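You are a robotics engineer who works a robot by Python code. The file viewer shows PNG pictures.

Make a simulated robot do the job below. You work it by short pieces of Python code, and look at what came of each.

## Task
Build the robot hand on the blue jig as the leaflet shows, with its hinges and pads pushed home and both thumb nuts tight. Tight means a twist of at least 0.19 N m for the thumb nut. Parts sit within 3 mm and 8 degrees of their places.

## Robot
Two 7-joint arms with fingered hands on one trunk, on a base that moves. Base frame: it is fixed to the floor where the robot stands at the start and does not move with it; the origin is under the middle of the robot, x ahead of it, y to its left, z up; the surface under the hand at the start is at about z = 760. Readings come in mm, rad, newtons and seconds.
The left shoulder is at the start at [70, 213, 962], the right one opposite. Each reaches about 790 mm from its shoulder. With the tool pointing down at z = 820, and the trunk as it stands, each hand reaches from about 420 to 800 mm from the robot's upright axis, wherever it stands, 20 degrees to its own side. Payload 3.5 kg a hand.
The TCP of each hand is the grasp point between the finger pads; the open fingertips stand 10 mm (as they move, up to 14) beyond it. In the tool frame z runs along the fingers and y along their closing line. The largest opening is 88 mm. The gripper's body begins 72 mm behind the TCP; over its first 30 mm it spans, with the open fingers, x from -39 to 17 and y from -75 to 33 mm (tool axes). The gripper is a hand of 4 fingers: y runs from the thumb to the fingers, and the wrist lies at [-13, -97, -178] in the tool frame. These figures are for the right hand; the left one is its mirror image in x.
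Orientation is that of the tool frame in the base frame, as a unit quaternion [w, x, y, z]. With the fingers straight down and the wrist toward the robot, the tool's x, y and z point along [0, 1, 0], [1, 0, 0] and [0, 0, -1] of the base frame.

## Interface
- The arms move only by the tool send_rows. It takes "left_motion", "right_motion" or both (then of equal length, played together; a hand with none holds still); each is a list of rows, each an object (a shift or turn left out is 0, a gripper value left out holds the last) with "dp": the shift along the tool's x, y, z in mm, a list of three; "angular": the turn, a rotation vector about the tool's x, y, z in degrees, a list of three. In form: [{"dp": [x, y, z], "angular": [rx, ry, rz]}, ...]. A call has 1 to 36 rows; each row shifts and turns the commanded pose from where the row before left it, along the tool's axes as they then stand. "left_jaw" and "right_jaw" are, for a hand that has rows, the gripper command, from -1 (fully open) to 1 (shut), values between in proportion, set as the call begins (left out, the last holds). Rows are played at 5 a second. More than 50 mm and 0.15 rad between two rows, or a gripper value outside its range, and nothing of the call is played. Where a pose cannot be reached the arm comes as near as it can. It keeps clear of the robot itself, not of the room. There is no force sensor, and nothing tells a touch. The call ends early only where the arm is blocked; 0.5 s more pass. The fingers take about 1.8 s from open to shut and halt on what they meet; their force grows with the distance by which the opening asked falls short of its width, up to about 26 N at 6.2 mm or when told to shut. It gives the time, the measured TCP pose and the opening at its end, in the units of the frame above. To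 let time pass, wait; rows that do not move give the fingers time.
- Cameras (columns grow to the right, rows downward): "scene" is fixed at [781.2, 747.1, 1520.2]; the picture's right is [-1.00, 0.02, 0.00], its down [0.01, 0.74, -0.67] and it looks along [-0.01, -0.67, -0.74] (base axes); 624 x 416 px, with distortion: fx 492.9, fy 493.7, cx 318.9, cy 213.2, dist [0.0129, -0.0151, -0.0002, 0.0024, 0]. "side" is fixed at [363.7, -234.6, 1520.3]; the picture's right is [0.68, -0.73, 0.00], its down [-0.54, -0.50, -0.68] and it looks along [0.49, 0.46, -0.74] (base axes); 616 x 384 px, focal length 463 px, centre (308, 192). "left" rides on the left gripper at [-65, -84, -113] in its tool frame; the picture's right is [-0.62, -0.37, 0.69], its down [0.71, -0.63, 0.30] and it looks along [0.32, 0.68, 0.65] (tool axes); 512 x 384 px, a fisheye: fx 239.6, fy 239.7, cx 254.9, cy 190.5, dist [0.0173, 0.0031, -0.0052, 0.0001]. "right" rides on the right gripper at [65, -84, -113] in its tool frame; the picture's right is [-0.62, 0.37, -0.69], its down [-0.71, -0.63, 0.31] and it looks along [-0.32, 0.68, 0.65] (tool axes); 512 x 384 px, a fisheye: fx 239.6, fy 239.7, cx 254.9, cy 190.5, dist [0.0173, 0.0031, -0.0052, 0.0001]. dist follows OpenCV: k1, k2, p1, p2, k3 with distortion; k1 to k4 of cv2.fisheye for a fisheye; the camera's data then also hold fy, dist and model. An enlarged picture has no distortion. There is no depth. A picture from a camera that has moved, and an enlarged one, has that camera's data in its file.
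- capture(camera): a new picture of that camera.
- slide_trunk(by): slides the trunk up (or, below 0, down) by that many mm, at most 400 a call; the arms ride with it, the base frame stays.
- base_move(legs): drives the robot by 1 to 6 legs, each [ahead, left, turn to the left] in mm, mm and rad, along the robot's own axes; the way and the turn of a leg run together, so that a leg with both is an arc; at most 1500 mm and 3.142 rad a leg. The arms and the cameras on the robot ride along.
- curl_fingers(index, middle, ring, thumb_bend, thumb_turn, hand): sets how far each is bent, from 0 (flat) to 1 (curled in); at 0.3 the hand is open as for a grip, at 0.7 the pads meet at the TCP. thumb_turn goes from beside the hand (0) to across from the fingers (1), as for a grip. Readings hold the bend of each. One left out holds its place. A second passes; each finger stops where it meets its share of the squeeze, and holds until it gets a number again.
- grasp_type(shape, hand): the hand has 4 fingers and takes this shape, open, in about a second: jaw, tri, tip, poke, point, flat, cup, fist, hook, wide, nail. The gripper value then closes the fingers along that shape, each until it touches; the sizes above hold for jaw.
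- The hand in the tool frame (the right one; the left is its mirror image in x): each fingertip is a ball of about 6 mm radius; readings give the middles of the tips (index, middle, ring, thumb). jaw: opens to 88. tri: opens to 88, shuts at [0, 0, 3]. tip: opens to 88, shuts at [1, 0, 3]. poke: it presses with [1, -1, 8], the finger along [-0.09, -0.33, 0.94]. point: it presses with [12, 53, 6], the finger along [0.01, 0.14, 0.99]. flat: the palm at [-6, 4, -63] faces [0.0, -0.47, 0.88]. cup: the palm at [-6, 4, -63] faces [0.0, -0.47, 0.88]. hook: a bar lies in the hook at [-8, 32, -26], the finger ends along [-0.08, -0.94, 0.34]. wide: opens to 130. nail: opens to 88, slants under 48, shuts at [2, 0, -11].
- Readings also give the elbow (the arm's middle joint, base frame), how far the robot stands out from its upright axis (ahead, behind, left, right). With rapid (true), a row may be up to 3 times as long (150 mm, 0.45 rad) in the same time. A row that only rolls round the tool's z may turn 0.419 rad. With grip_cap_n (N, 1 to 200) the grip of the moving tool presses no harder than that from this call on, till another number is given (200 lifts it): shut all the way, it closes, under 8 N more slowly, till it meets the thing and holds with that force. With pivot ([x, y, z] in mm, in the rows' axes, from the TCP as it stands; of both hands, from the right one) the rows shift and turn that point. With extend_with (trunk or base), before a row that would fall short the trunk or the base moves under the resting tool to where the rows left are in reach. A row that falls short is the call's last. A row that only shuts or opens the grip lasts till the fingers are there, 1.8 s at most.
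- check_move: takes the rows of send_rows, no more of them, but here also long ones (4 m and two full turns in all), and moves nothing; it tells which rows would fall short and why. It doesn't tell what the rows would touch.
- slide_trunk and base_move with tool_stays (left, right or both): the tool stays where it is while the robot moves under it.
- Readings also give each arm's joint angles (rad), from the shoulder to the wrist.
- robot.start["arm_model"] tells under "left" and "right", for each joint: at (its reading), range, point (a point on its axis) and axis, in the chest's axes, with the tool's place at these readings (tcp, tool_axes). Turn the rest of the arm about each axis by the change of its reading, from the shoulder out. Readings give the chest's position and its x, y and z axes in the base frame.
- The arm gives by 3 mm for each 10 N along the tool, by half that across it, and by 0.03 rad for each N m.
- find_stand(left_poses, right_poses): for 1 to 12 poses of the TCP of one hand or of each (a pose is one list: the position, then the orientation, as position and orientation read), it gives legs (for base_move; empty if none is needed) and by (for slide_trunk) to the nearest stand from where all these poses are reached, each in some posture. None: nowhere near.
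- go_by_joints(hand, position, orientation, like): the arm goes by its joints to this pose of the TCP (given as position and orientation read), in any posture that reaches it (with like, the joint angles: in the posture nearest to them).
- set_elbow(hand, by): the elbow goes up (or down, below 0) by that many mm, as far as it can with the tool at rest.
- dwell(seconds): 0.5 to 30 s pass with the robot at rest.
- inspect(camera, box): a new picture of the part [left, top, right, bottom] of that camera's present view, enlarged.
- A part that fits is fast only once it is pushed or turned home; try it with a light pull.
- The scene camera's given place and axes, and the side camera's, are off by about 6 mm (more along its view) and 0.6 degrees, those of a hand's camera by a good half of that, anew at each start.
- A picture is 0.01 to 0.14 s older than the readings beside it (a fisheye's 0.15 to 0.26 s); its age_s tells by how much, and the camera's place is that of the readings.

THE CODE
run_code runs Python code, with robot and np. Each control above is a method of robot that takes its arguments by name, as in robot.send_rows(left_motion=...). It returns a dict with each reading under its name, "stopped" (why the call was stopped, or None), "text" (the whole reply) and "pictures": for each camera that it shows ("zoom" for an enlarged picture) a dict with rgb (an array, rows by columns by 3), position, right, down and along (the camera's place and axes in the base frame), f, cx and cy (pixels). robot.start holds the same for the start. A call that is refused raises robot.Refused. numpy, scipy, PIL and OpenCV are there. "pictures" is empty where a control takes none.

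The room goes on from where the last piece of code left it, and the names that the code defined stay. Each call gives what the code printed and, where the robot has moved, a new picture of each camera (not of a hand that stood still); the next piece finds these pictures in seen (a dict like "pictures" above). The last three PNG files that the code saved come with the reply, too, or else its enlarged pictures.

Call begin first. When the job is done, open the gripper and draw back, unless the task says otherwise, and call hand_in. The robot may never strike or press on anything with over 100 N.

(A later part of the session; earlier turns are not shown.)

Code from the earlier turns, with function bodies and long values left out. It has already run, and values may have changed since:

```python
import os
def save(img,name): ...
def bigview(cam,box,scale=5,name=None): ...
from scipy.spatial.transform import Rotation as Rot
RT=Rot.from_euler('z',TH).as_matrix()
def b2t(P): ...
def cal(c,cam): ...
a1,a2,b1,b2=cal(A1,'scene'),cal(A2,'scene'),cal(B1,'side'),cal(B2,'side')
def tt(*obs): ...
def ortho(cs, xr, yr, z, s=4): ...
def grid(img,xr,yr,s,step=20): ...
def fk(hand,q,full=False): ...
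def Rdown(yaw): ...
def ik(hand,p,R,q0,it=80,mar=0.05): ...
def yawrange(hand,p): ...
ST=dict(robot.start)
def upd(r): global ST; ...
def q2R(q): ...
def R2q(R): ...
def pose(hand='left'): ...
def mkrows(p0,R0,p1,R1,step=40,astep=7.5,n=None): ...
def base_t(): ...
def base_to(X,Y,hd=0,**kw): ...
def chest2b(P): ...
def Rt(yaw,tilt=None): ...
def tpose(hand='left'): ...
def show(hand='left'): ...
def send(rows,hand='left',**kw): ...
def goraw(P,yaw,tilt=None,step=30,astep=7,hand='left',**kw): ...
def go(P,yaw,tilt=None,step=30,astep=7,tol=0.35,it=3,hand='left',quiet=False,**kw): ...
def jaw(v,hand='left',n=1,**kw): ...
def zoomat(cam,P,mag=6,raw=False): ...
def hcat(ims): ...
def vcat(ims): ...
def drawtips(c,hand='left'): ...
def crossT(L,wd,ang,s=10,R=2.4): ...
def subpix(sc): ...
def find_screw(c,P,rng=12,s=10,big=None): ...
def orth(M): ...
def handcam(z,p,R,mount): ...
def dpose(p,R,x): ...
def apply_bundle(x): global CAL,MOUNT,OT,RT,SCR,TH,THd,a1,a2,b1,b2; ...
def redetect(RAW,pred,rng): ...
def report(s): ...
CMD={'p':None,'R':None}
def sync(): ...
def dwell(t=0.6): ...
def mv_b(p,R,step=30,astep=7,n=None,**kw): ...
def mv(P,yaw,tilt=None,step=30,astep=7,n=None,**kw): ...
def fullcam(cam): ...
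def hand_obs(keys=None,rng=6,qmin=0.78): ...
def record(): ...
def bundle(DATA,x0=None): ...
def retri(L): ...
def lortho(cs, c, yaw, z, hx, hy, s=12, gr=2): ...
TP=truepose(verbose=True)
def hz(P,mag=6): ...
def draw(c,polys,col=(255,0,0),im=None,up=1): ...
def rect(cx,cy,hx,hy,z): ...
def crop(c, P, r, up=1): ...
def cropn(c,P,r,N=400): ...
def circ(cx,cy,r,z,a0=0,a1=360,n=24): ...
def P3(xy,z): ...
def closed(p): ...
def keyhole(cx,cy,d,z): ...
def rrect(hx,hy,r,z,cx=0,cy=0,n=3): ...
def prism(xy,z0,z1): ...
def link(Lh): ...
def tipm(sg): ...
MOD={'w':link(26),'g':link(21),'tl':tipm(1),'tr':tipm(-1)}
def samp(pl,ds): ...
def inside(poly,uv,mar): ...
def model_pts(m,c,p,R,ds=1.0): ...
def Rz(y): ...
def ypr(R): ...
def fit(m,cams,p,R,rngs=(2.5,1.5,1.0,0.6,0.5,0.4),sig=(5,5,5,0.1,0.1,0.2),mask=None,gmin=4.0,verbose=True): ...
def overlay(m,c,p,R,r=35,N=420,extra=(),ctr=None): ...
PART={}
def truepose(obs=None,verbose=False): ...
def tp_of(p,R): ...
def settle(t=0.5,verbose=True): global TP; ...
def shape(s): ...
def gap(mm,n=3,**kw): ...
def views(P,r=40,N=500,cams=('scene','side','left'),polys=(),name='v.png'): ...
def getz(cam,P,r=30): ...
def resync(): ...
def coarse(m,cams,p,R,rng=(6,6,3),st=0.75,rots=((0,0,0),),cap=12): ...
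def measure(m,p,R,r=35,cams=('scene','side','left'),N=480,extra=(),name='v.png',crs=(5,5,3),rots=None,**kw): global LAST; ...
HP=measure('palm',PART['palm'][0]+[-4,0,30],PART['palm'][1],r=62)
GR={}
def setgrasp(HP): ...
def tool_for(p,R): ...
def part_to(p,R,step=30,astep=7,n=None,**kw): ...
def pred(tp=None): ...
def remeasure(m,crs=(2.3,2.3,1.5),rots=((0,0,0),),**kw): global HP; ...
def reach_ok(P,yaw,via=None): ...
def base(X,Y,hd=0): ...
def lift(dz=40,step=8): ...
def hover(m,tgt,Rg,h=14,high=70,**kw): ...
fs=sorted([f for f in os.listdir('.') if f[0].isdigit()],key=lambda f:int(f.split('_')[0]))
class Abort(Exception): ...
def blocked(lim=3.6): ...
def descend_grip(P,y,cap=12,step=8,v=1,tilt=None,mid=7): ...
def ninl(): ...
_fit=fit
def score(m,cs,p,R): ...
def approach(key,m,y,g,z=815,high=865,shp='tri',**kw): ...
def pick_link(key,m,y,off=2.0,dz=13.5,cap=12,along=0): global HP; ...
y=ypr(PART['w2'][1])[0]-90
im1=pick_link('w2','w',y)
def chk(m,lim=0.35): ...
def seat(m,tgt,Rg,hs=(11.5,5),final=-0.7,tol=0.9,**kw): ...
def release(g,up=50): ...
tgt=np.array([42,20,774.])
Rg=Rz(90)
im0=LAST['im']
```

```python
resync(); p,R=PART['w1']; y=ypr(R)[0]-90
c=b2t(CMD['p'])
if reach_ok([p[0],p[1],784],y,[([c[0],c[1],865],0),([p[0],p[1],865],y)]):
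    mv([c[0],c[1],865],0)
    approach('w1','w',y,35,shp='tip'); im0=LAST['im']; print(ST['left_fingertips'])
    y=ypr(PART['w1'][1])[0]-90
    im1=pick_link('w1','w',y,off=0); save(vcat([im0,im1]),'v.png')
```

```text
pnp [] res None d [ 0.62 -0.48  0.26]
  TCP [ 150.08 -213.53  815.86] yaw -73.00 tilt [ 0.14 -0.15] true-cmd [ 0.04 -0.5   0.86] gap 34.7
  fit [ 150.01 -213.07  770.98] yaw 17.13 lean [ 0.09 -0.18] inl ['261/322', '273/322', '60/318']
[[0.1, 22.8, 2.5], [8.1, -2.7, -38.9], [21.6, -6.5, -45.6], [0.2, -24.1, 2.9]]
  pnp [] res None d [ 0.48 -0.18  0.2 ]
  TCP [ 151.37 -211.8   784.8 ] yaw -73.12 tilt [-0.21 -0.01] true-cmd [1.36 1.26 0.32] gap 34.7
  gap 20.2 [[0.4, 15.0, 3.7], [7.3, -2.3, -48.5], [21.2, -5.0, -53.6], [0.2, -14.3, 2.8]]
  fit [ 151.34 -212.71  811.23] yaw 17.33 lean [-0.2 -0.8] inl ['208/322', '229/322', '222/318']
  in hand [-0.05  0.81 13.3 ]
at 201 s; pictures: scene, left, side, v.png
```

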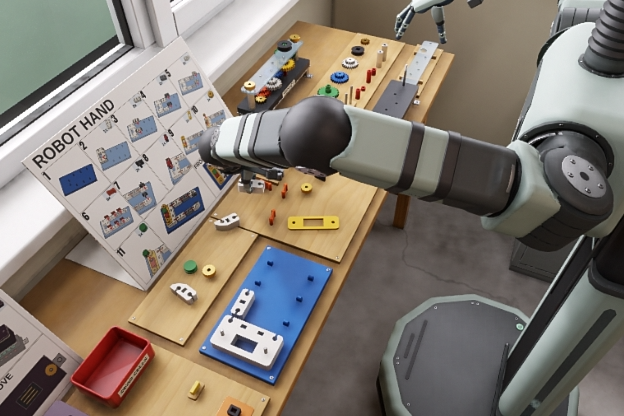

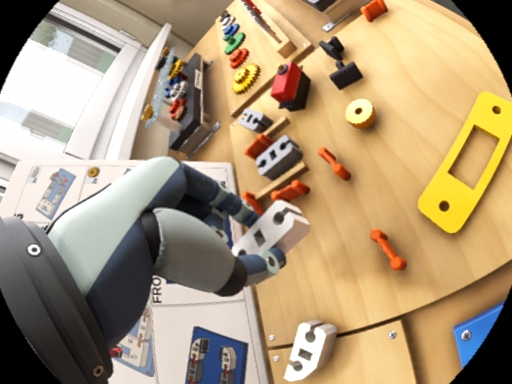

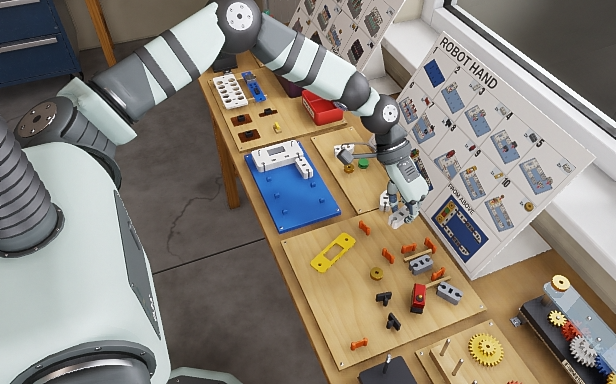

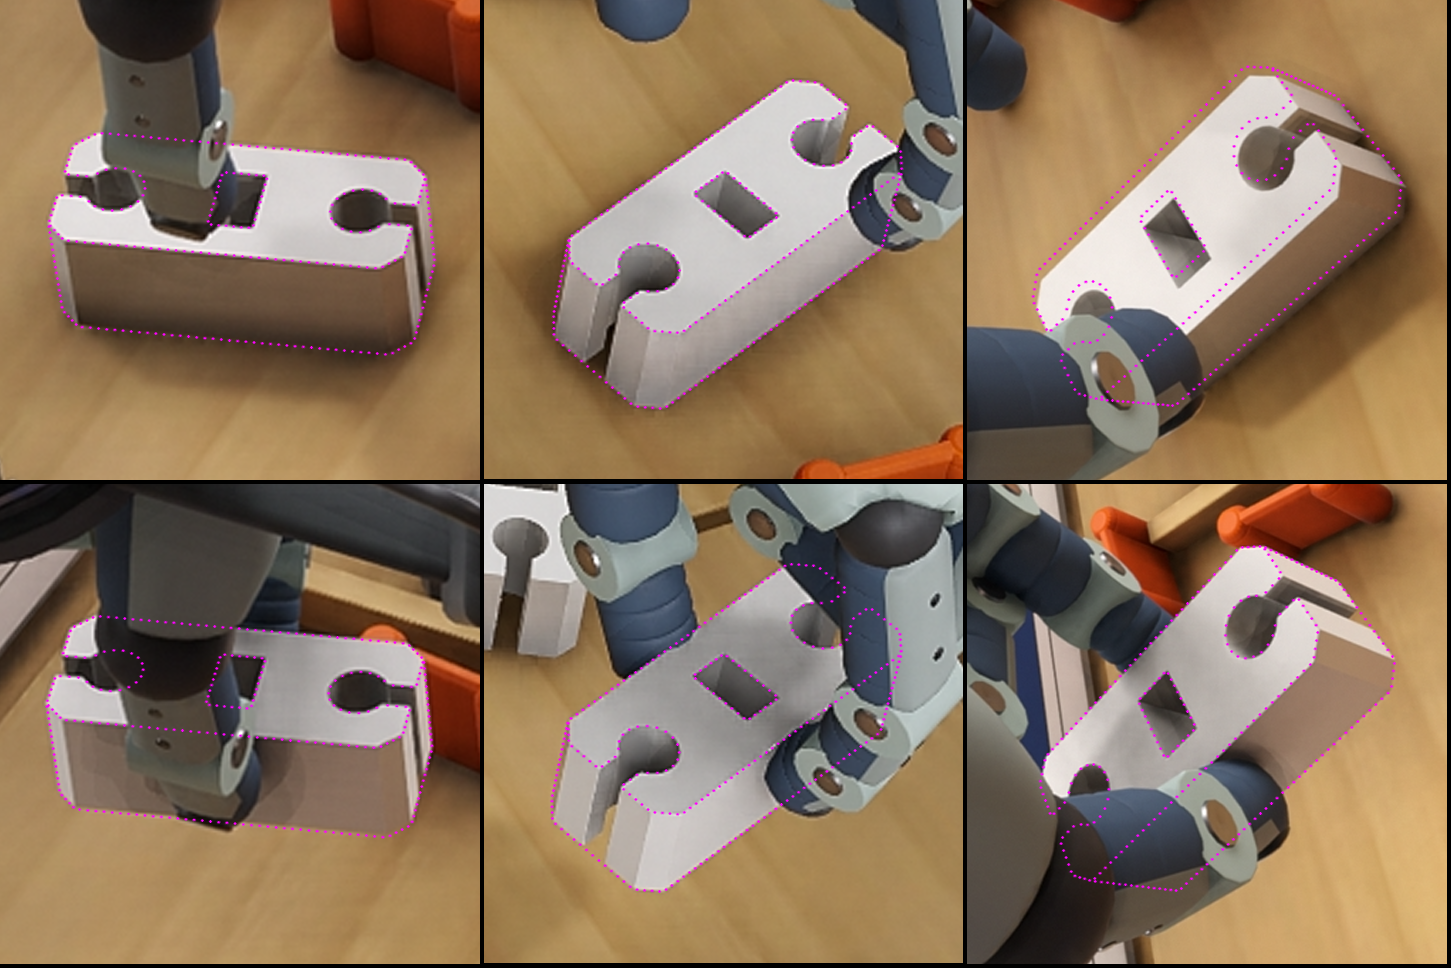

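```python
def place(m,key,tgt,Rg,g=35,**kw):
    tgt=np.array(tgt,float)
    pp,RR=tool_for(tgt+[0,0,70],Rg); P,y,_=tp_of(pp,RR); c=tp_of(CMD['p'],CMD['R'])
    if not reach_ok(P-[0,0,70],y,[([c[0][0],c[0][1],P[2]],c[1]),(P,y)]): raise Abort('reach')
    hover(m,tgt,Rg); seat(m,tgt,Rg,**kw); im0=LAST['im']
    release(g); settle(0.5,False); PART[key]=measure(m,tgt,Rg,crs=None,rngs=(2,1.5,1,0.6,0.5,0.4),N=360); save(LAST['im'],'v.png')
place('w','w-',[-42,20,774],Rz(90))
```

```text
pnp ['J2', 'J3', 'J4'] res 0.1 d [ 0.01 -0.11  0.42]
  TCP [-45.25  21.1  802.12] yaw -0.23 tilt [-0.59 -0.27] true-cmd [-2.21  0.94  0.84] gap 20.5
  fit [-44.5   20.46 788.77] yaw 91.78 lean [0.12 0.08] inl ['159/322', '264/322', '221/318']
  pnp ['J2', 'J3', 'J4'] res 0.4 d [ 0.91 -0.47  0.42]
  TCP [-42.36  20.   800.12] yaw -1.95 tilt [-0.87 -0.09] true-cmd [ 0.4  -0.64  0.27] gap 20.5
  fit [-41.67  20.   787.02] yaw 87.55 lean [ 0.03 -0.31] inl ['159/322', '254/322', '217/318']
  pnp ['J2', 'J3'] res 0.2 d [-0.11 -0.07  1.23]
  TCP [-43.37  19.2  792.03] yaw 0.52 tilt [-0.95 -0.62] true-cmd [-0.66 -0.85 -0.08] gap 20.3
  fit [-42.29  20.   778.97] yaw 90.00 lean [-0.48 -2.97] inl ['158/322', '232/322', '228/318']
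  pnp ['J2', 'J3'] res 0.1 d [-0.46 -0.74  0.36]
  TCP [-42.98  19.07 786.76] yaw 0.68 tilt [-0.76 -3.35] true-cmd [-0.01 -0.8   0.37] gap 20.8
  fit [-42.09  19.54 774.07] yaw 89.56 lean [-0.04  0.11] inl ['136/322', '279/322', '217/318']
  fit [-42.08  19.74 774.03] yaw 89.71 lean [-0.08 -0.09] inl ['282/322', '308/322', '266/318']
at 216 s; pictures: scene, left, side, v.png
```

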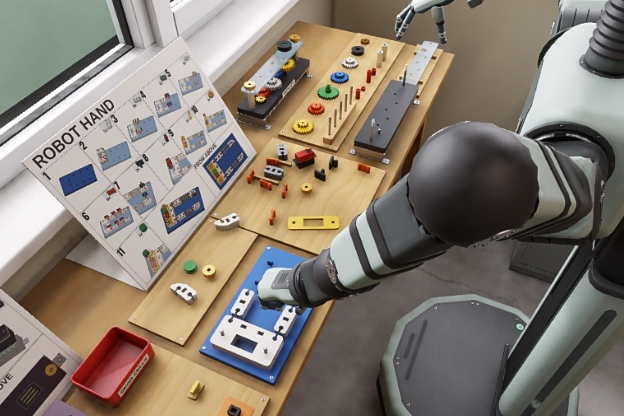

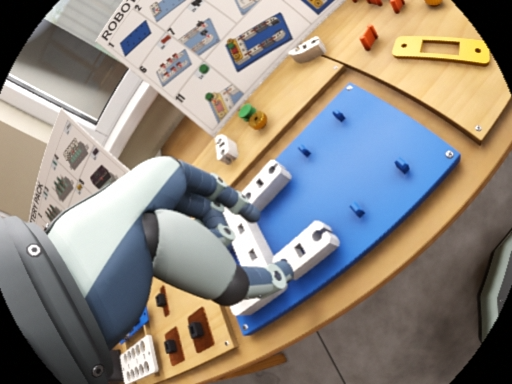

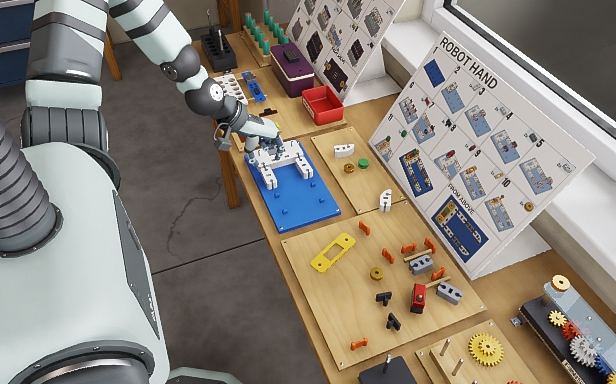

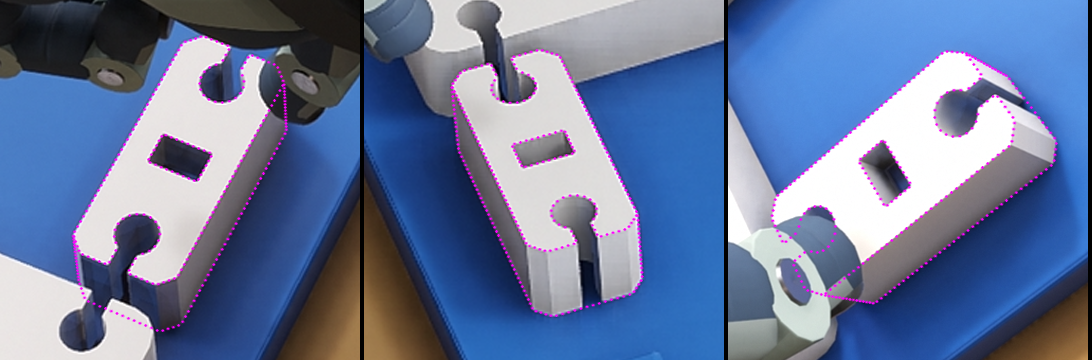

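```python
def bulb(cx,cy,r,prof,n=16): return np.concatenate([circ(cx,cy,r+dr,z,0,360,n)[:-1] for dr,z in prof])
HPROF=[(-1.6,0),(-0.5,1.0),(0,2.2),(0,17.3),(-0.5,18.5),(-1.6,19.5)]
def hinge_model(prof=HPROF,r=4.0,wz=(0.5,18),wt=1.5): return dict(hulls=[bulb(11,0,r,prof),bulb(-11,0,r,prof),prism(rect(0,0,9,wt,0)[:4,:2],*wz)])
MOD['h']=hinge_model()
TA=bigview('scene',[200,130,390,270],6); TB=bigview('side',[275,200,490,375],6); ta,tb=cal(TA,'scene'),cal(TB,'side')
HG={'h1':((90.6,-184.7),-75),'h2':((102,-263),-75),'h3':((148,-262),-5),'h4':((191,-272),-80),'h5':((166,-331.5),7),'h6':((-25,-399),0)}
ims=[]
for k,(xy,y) in HG.items():
    print(k,end=''); p,R=coarse(MOD['h'],[ta,tb],np.r_[xy,771],Rz(y),(5,5,0),0.5,[(0,0,a) for a in range(-12,13,4)])
    PART[k]=fit(MOD['h'],[ta,tb],p,R,rngs=(1.2,0.8,0.6,0.5),sig=(5,5,0.05,0.002,0.002,0.2))
    ims.append(vcat([overlay(MOD['h'],c,*PART[k],r=20,N=260) for c in (ta,tb)]))
save(hcat(ims),'v.png')
for n,o in {'s1a':((a1,(468,313)),(b1,(773,352))),'s2a':((a1,(548,203)),None),'s2b':((a1,(410,160)),(b1,(1048,455))),'s1b':((a1,(328,265)),(b1,(935,295)))}.items():
    if o[1]: print(n,*tt(*o))
xr=(60,220);yr=(-420,-230)
save(hcat([grid(ortho([c],xr,yr,777,4),xr,yr,4,10) for c in (ta,tb)]),'v2.png')
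```

```text
h1  fit [  90.99 -184.49  771.02] yaw -75.70 lean [ 0.01 -0.  ] inl ['74/98', '60/98']
h2  fit [ 102.1  -262.51  771.01] yaw -75.86 lean [-0. -0.] inl ['72/96', '53/100']
h3  fit [ 147.42 -262.04  771.02] yaw -6.24 lean [-0.    0.01] inl ['66/97', '54/99']
h4  fit [ 190.09 -271.99  771.01] yaw -83.65 lean [ 0.01 -0.  ] inl ['52/98', '57/99']
h5  fit [ 167.85 -333.41  771.  ] yaw 11.11 lean [ 0.01 -0.01] inl ['63/103', '92/102']
h6  fit [ -27.99 -399.54  771.01] yaw -2.47 lean [0.01 0.01] inl ['82/99', '82/109']
s1a [ 126.25 -280.02  782.09] [0.11, 0.11]
s2b [ 184.75 -345.46  782.48] [0.15, 0.15]
s1b [ 184.89 -281.06  782.84] [0.27, 0.27]
at 216 s; pictures: v.png, v2.png
```

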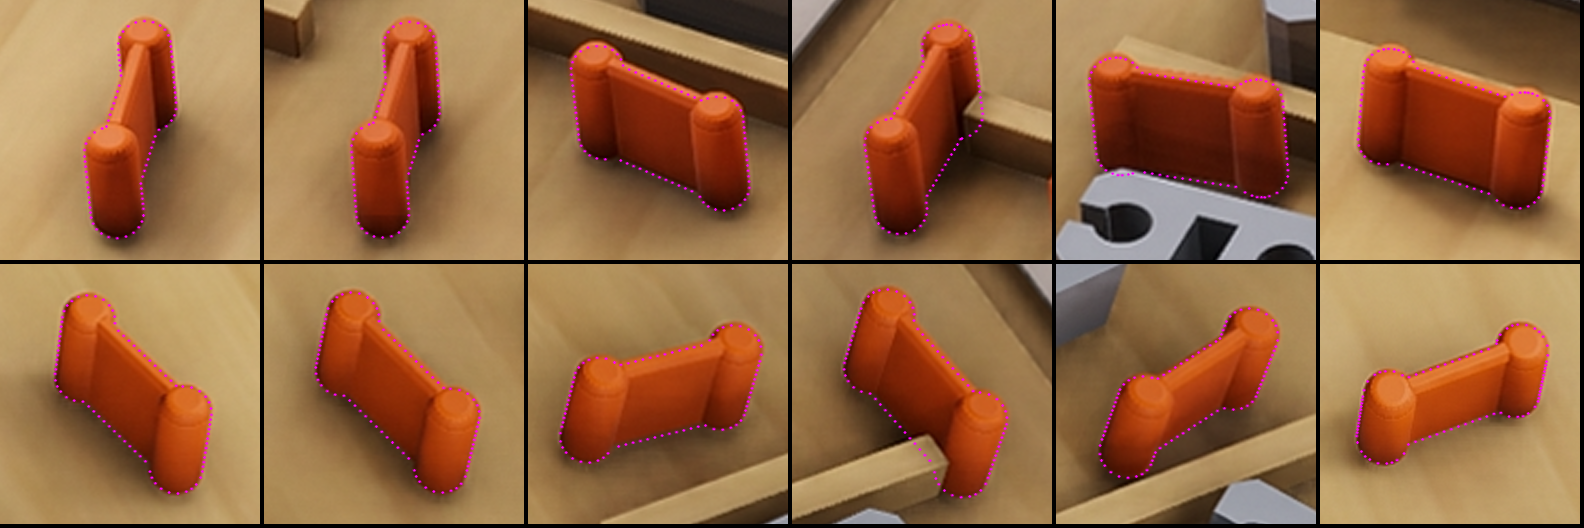

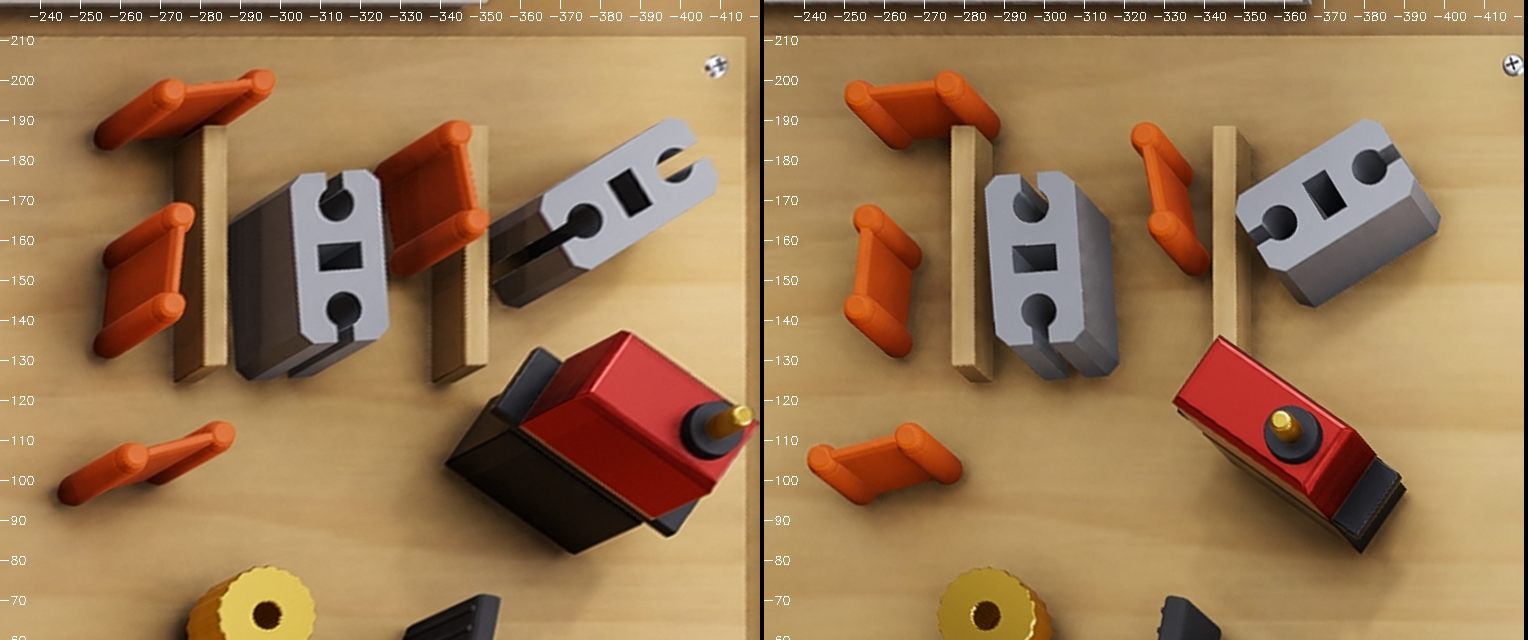

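```python
resync(); p,R=PART['g1']; y=ypr(R)[0]
approach('g1','g',y,52,shp='tip',N=360); im0=LAST['im']
y=ypr(PART['g1'][1])[0]
im1=pick_link('g1','g',y,off=0,dz=14.5); save(vcat([im0,im1]),'v.png')
```

```text
pnp ['T2', 'U4'] res 0.2 d [-0.24  0.15  0.64]
  TCP [ 150.65 -303.83  814.74] yaw 3.97 tilt [0.11 0.16] true-cmd [ 1.34 -0.2  -0.26] gap 49.7
  fit [ 149.21 -303.64  771.  ] yaw 4.03 lean [ 0.08 -0.19] inl ['267/292', '177/292', '276/288']
  pnp ['U4'] res 0.1 d [1.05 0.2  0.51]
  TCP [ 148.82 -303.23  784.81] yaw 4.49 tilt [-0.01 -0.45] true-cmd [-0.38  0.41 -0.69] gap 49.7
  gap 28.3 [[-1.0, 18.6, 3.2], [6.9, -2.6, -45.9], [21.8, -5.9, -51.7], [-0.2, -20.8, 1.8]]
  fit [ 147.31 -303.63  810.91] yaw 3.52 lean [0.88 0.29] inl ['217/292', '128/292', '191/288']
  in hand [-0.6  -1.48 14.22]
at 230 s; pictures: scene, left, side, v.png
```

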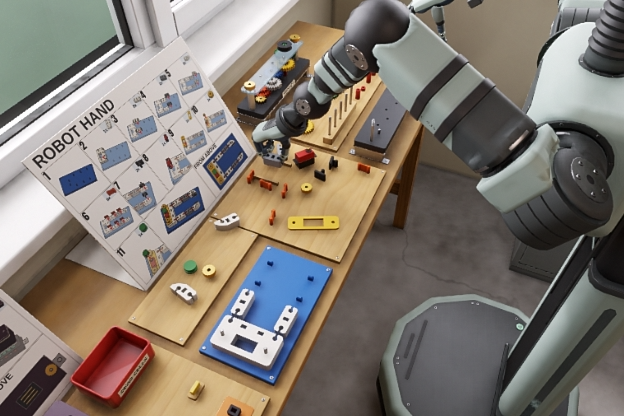

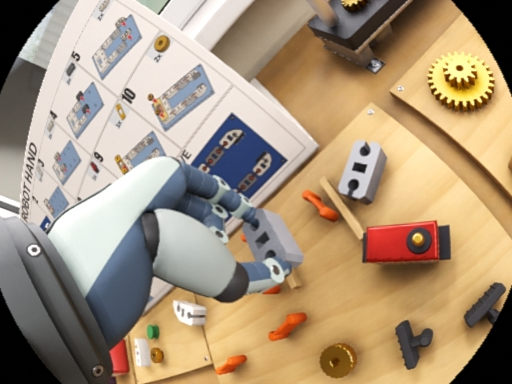

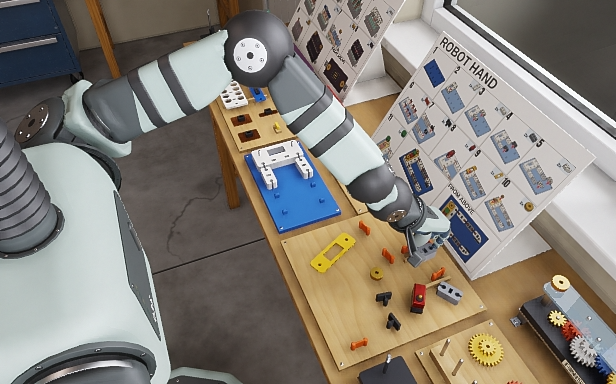

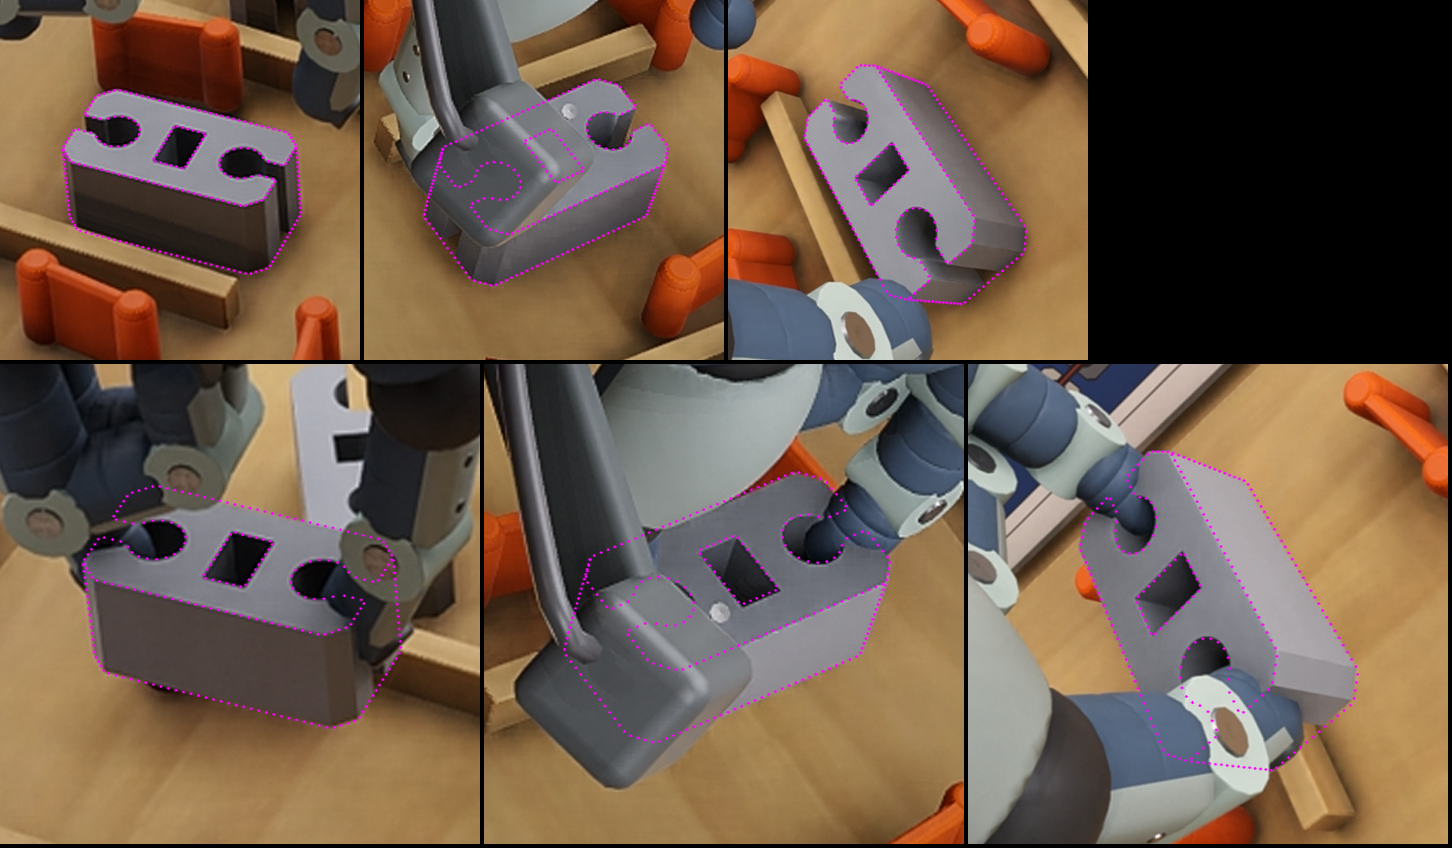

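```python
def setdown(m,key,P,R,g,up=35):
    P=np.array(P,float); p,_=pred((CMD['p'],CMD['R']))
    part_to([P[0],P[1],max(p[2],812)],R,step=20,astep=6); part_to(P+[0,0,6],R,step=8); remeasure(m); chk(m)
    part_to(P+[0,0,-0.8],R,step=3); remeasure(m)
    if HP[0][2]>P[2]+1.2: part_to(P+[0,0,-1.0],R,step=3); remeasure(m)
    gap(g); settle(0.5,False); print(ST['left_fingertips']); q=measure(m,*HP,crs=(3,3,0)); 
    resync(); mv_b(TP[0]+[0,0,up],TP[1],step=8); settle(0.5,False); PART[key]=measure(m,*q,crs=(3,3,0),N=360)
setdown('g','g1',[148,-210,771],Rz(15),54)
```

```text
pnp ['T2'] res 0.0 d [0.46 0.14 0.61]
  TCP [ 150.08 -207.99  792.41] yaw 15.66 tilt [-1.09  0.09] true-cmd [1.04 1.05 1.18] gap 28.4
  fit [ 149.27 -208.45  777.78] yaw 14.95 lean [-0.39 -0.82] inl ['190/292', '113/292', '206/288']
  pnp ['T2'] res 0.1 d [ 0.02  0.61 -0.09]
  TCP [ 148.31 -209.89  785.11] yaw 15.79 tilt [-0.4  -0.76] true-cmd [-0.6  -0.55  0.29] gap 28.4
  fit [ 146.99 -211.12  771.4 ] yaw 15.05 lean [0.46 0.18] inl ['189/292', '89/292', '209/288']
[[-0.2, 32.8, 2.3], [7.2, -2.7, -38.8], [22.2, -6.0, -46.6], [-0.3, -34.6, 1.8]]
  fit [ 145.01 -209.56  771.13] yaw 16.34 lean [ 0.09 -0.2 ] inl ['85/292', '42/292', '89/288']
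  fit [ 142.97 -210.43  770.14] yaw 21.79 lean [ 4.56 -0.99] inl ['9/292', '31/292', '47/292']
at 239 s; pictures: scene, left, side, v.png
```

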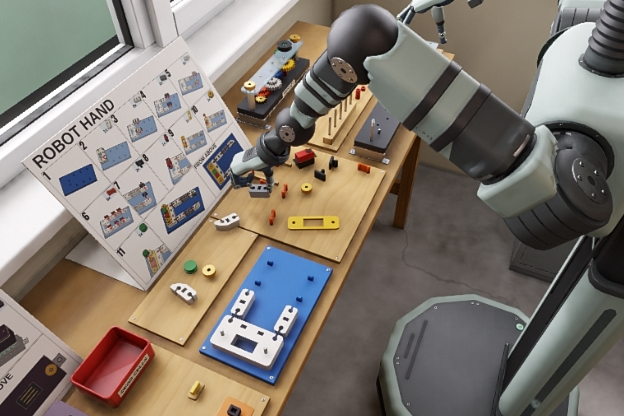

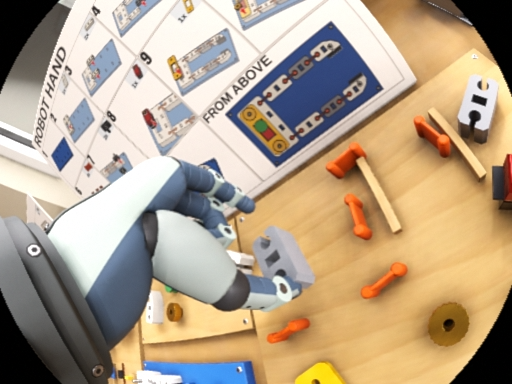

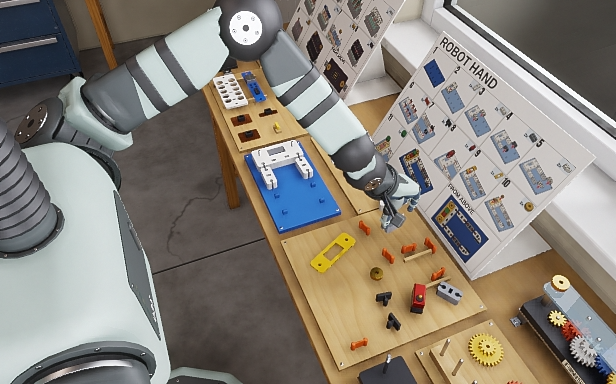

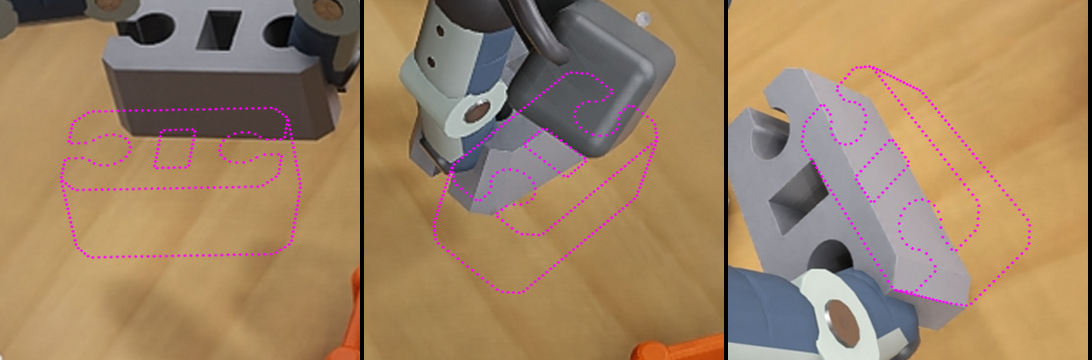

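```python
p,R=pred(); p=p+RT.T@TP[1]@np.array([0,-13,0])
HP=measure('g',p,R,crs=(5,5,4),rots=[(a,b,c) for a in(-5,0,5) for b in(-5,0,5) for c in (-4,0,4)]); setgrasp(HP); print(GR['p']); chk('g')
part_to([HP[0][0],HP[0][1],777],Rz(ypr(HP[1])[0]),step=8); 
gap(34,grip_cap_n=3); settle(); print(ST['left_fingertips'])
p,R=pred(); p=p+RT.T@TP[1]@np.array([0,11.5,0])
HP=measure('g',p,R,crs=(4,4,3),rots=[(a,b,0) for a in(-6,0,6) for b in(-6,0,6)]); setgrasp(HP); print(GR['p'])
```

```text
fit [ 131.61 -214.84  803.3 ] yaw 15.93 lean [6.36 1.44] inl ['225/292', '101/292', '220/288']
[  0.72 -16.69  16.29]
  pnp ['T2', 'U1'] res 0.1 d [-0.33  0.59  0.55]
  TCP [ 145.91 -210.95  794.35] yaw 15.54 tilt [-7.04 -1.17] true-cmd [ 0.07  0.33 -0.8 ] gap 35.1
[[-0.7, 23.3, 2.9], [6.8, -3.3, -39.4], [22.2, -6.0, -46.6], [0.2, -23.3, 2.1]]
  fit [ 143.27 -211.7   779.94] yaw 15.44 lean [-7.44 -2.23] inl ['185/292', '149/292', '223/288']
[ 0.27 -4.49 13.97]
at 243 s; pictures: scene, left, side, v.png
```

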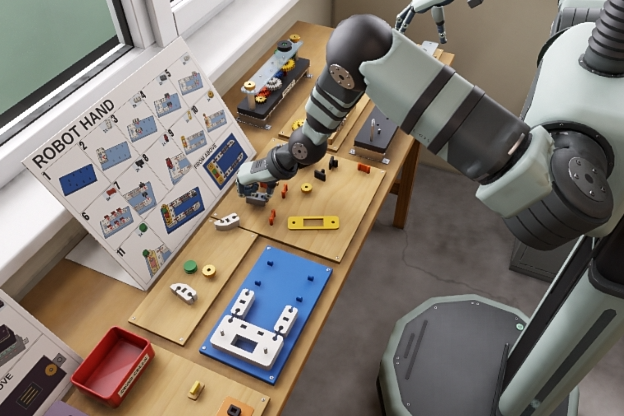

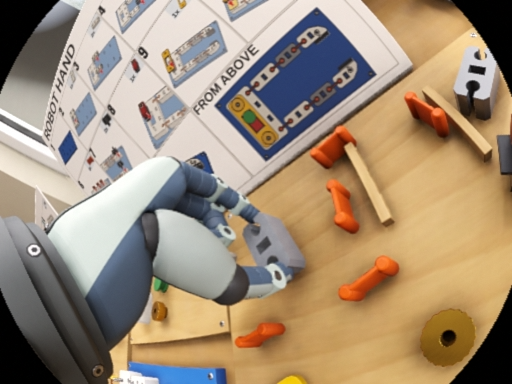

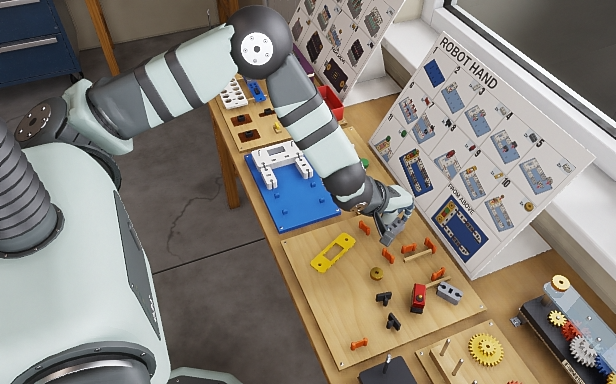

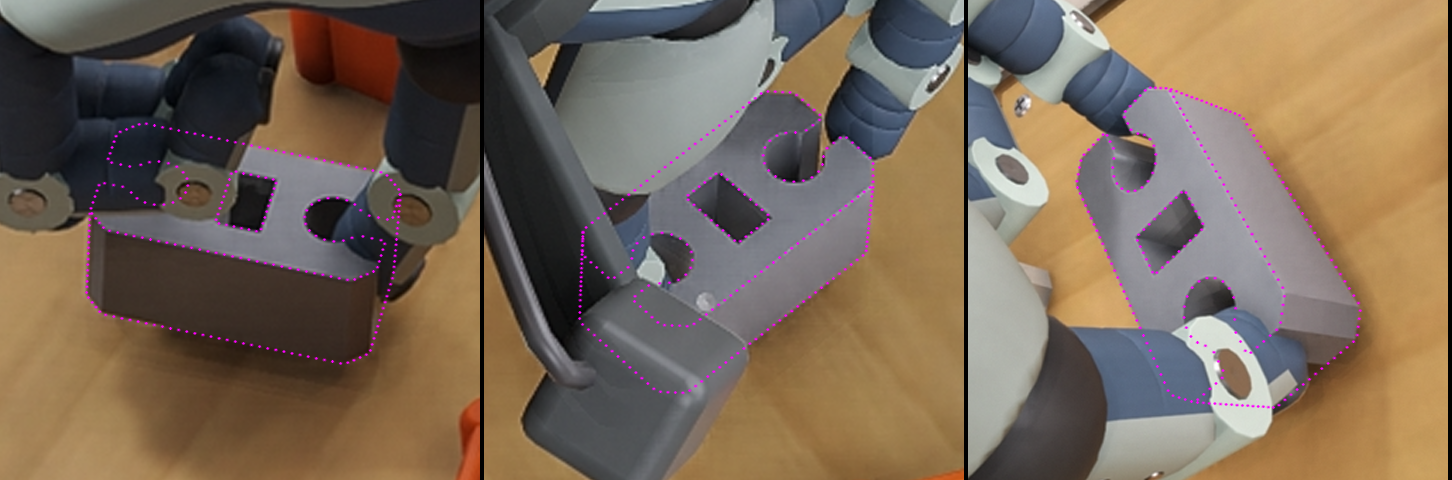

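```python
tgt=np.array([42,-82,774.]); Rg=Rz(-90)
part_to([HP[0][0],HP[0][1],815],Rz(15),step=10)
print(reach_ok([42,-86,790],-90,[([42,-86,830],-90)]))
hover('g',tgt,Rg,high=42); seat('g',tgt,Rg)
```

```text
True
  pnp ['J3', 'U2'] res 0.4 d [-0.57  0.55 -1.01]
  TCP [ 42.28 -88.71 804.59] yaw -89.36 tilt [ 0.71 -1.66] true-cmd [ 0.22 -2.04  2.68] gap 34.3
  fit [ 42.21 -84.64 790.13] yaw -88.96 lean [ 0.8  -0.16] inl ['85/292', '184/292', '225/288']
  pnp ['J3', 'U2'] res 0.9 d [ 1.22 -1.33 -0.11]
  TCP [ 42.23 -85.38 800.39] yaw -90.58 tilt [ 0.59 -0.74] true-cmd [ 0.44  0.65 -0.58] gap 34.7
  fit [ 42.57 -80.5  785.67] yaw -89.97 lean [-0.08 -0.84] inl ['100/292', '176/292', '219/288']
  pnp ['J3', 'U2'] res 0.1 d [0.18 0.37 0.69]
  TCP [ 41.22 -86.86 801.69] yaw -90.50 tilt [ 0.01 -1.07] true-cmd [-0.46 -0.19  0.4 ] gap 34.2
  fit [ 41.42 -82.72 787.17] yaw -90.19 lean [0.02 0.07] inl ['98/292', '185/292', '205/288']
  pnp ['J3', 'U2'] res 0.1 d [-0.07  0.78 -0.13]
  TCP [ 42.34 -85.83 800.17] yaw -90.53 tilt [-0.05 -1.07] true-cmd [ 0.53  0.33 -0.84] gap 34.6
  fit [ 41.73 -81.42 785.88] yaw -89.78 lean [0.82 0.24] inl ['102/292', '182/292', '226/288']
  pnp ['J3', 'U2'] res 0.6 d [ 0.05 -0.35  0.85]
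  TCP [ 41.42 -87.1  792.85] yaw -90.49 tilt [ 0.04 -0.06] true-cmd [-0.97 -0.64 -0.43] gap 34.5
  fit [ 42.13 -82.29 778.05] yaw -90.08 lean [-0.83 -0.27] inl ['101/292', '165/292', '198/288']
  pnp ['J3', 'U2'] res 0.2 d [0.56 0.01 1.16]
  TCP [ 41.96 -85.85 788.86] yaw -90.51 tilt [-0.09 -0.51] true-cmd [0.45 0.89 0.72] gap 34.4
  fit [ 42.05 -82.22 774.1 ] yaw -90.06 lean [0.32 0.37] inl ['120/292', '175/292', '108/288']
at 257 s; pictures: scene, left, side, v.png
```

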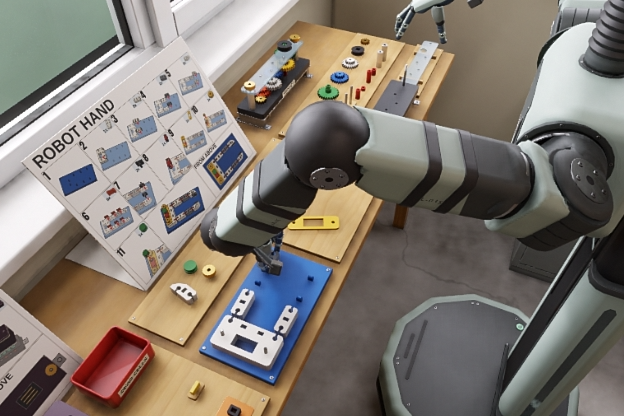

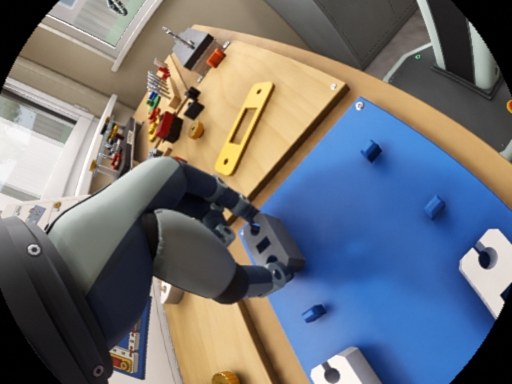

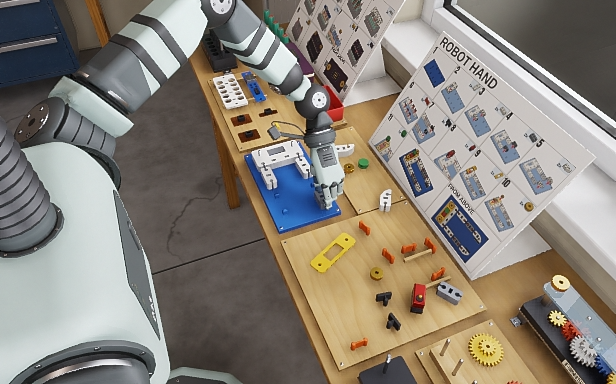

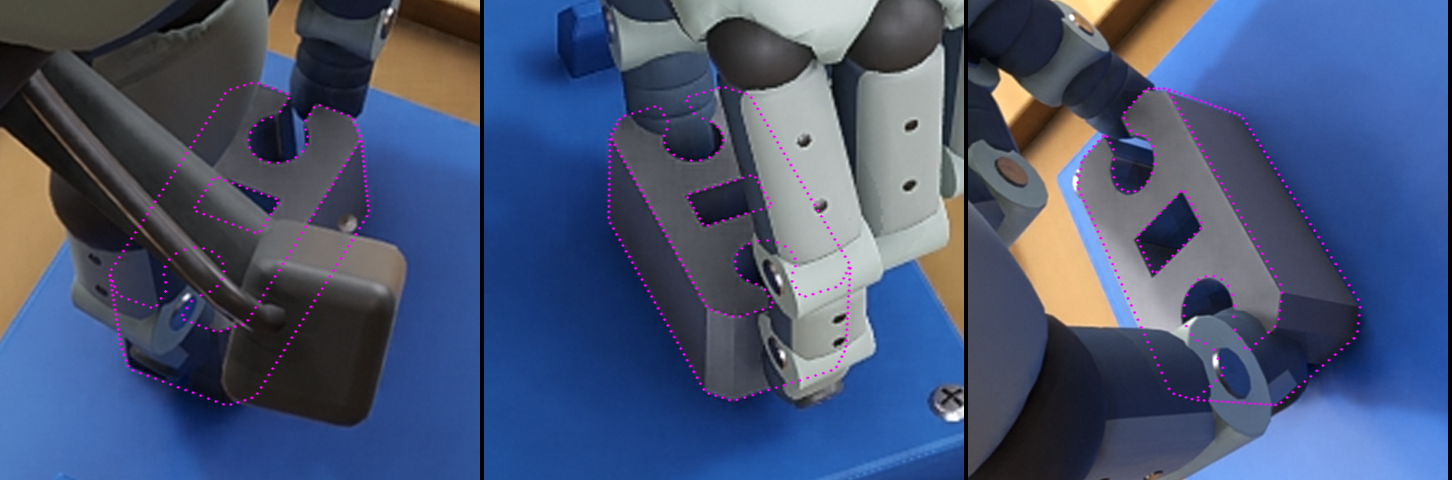

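```python
for g in (46,58):
    gap(g,grip_cap_n=15); settle(); print(ST['left_fingertips']); q=measure('g',tgt,Rg,crs=(2,2,2))
```

```text
pnp ['J3', 'U2'] res 1.7 d [0.2  0.18 0.95]
  TCP [ 41.95 -90.03 788.85] yaw -90.88 tilt [-0.26 -0.54] true-cmd [-0.01 -4.18 -0.01] gap 48.4
[[0.5, 29.1, 2.4], [6.8, -3.3, -39.4], [22.2, -6.0, -46.6], [-0.8, -29.0, 1.6]]
  fit [ 42.08 -81.97 773.47] yaw -90.22 lean [ 0.16 -0.11] inl ['44/292', '202/292', '37/288']
  pnp ['J3', 'U2'] res 0.5 d [ 0.84 -0.06  0.27]
  TCP [ 41.83 -86.21 788.17] yaw -90.55 tilt [-0.15 -0.47] true-cmd [-0.13 -0.36 -0.69] gap 57.7
[[0.0, 35.7, 2.9], [6.8, -3.3, -39.4], [22.2, -6.0, -46.6], [0.4, -35.4, 2.9]]
  fit [ 42.16 -82.37 774.05] yaw -90.10 lean [-0.2  -0.22] inl ['126/292', '161/292', '240/288']
at 261 s; pictures: scene, left, side, v.png
```

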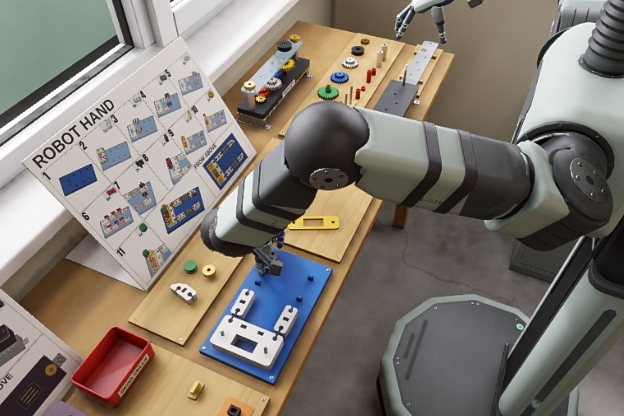

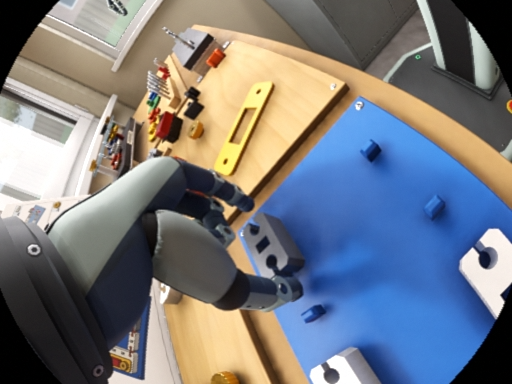

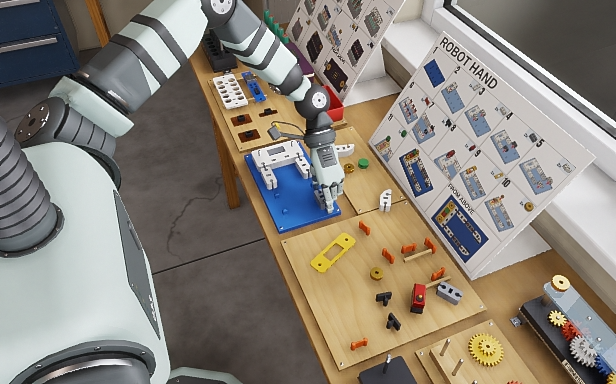

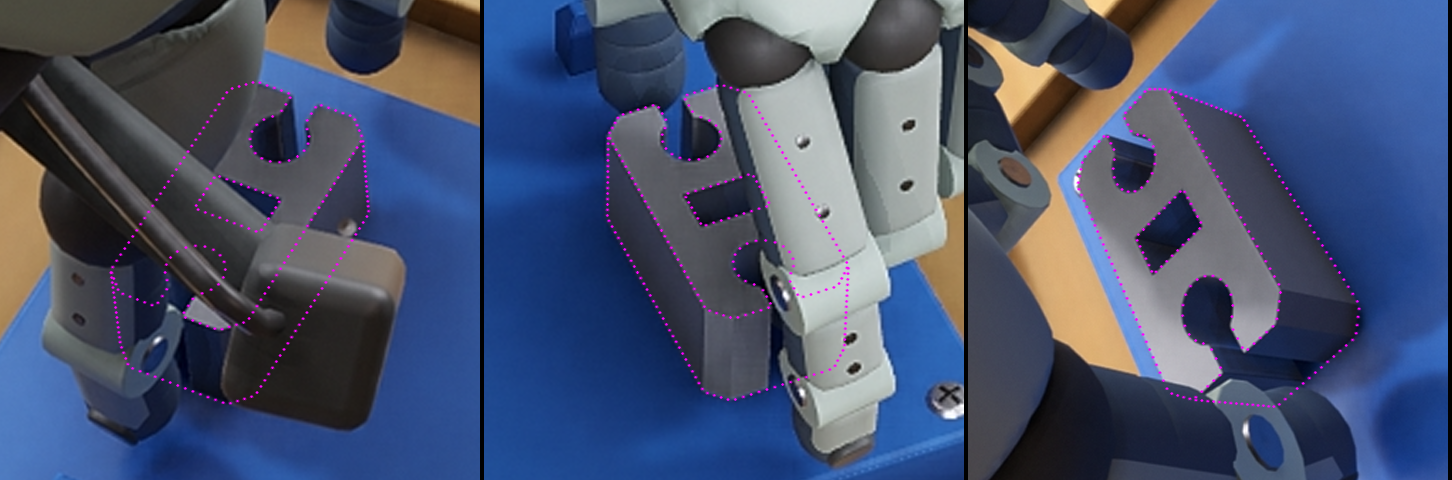

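```python
PART['g1']=(q[0],Rz(90)); resync(); mv_b(TP[0]+[0,0,45],TP[1],step=8)
approach('g1','g',0,35,z=818,high=835,shp='tip',N=360,sig=(5,5,5,0.1,0.1,0.2))
y=ypr(PART['g1'][1])[0]-90
im1=pick_link('g1','g',y,off=0)
def place(m,key,tgt,Rg,g=35,high=60,**kw):
    tgt=np.array(tgt,float)
    pp,RR=tool_for(tgt+[0,0,high],Rg); P,y,_=tp_of(pp,RR); c=tp_of(CMD['p'],CMD['R'])
    if not reach_ok(P-[0,0,high],y,[([c[0][0],c[0][1],P[2]],c[1]),(P,y)]): raise Abort('reach')
    hover(m,tgt,Rg,high=high); seat(m,tgt,Rg,**kw); im0=LAST['im']
    gap(g); settle(0.5,False); resync(); mv_b(TP[0]+[0,0,50],TP[1],step=10)
    settle(0.5,False); PART[key]=measure(m,tgt,Rg,crs=None,rngs=(2,1.5,1,0.6,0.5,0.4),N=360); save(LAST['im'],'v.png')
place('g','g+',[42,-33,774],Rz(90),high=38)
```

```text
pnp ['J3', 'J4', 'T2'] res 0.6 d [-0.04 -0.02 -0.45]
  TCP [ 42.34 -80.81 817.95] yaw -0.09 tilt [ 0.38 -0.21] true-cmd [ 0.18  1.56 -0.05] gap 33.8
  fit [ 41.93 -82.33 774.09] yaw 90.10 lean [ 0.14 -0.21] inl ['241/292', '281/292', '245/288']
  pnp ['J3', 'J4'] res 0.3 d [ 0.26 -0.93  0.62]
  TCP [ 41.68 -82.49 788.02] yaw 0.45 tilt [0.09 0.09] true-cmd [-0.25 -0.17  0.43] gap 33.8
  gap 18.5 [[-1.1, 14.4, 3.5], [6.9, -1.5, -48.1], [20.8, -4.8, -53.7], [-0.5, -14.9, 2.2]]
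  fit [ 41.1  -82.91 814.07] yaw 88.78 lean [-0.11  0.32] inl ['171/292', '196/292', '206/288']
  in hand [-0.31 -0.12 13.63]
  pnp ['J4', 'U1'] res 0.2 d [-0.58 -0.82 -0.87]
  TCP [ 42.26 -32.8  802.43] yaw 1.39 tilt [0.04 0.33] true-cmd [ 0.1  -0.02  0.8 ] gap 18.7
  fit [ 42.03 -33.77 788.83] yaw 92.32 lean [-0.1  0.6] inl ['154/292', '229/292', '206/288']
  pnp ['J4'] res 0.0 d [ 0.03 -0.78 -0.25]
  TCP [ 42.05 -31.7  793.25] yaw -0.57 tilt [-0.02  1.12] true-cmd [-0.24  0.49  0.64] gap 18.2
  fit [ 42.27 -32.74 779.48] yaw 90.21 lean [1.07 1.69] inl ['141/292', '205/292', '208/288']
  pnp ['J4'] res 0.2 d [1.09 0.81 0.34]
  TCP [ 42.01 -32.27 787.64] yaw -1.04 tilt [-0.96  2.84] true-cmd [0.49 0.09 0.55] gap 17.1
  fit [ 42.26 -32.75 773.95] yaw 89.19 lean [ 0.2  -0.12] inl ['144/292', '229/292', '207/288']
  fit [ 42.3  -32.63 774.12] yaw 89.90 lean [ 0.04 -0.16] inl ['253/292', '245/292', '269/288']
at 286 s; pictures: scene, left, side, v.png
```

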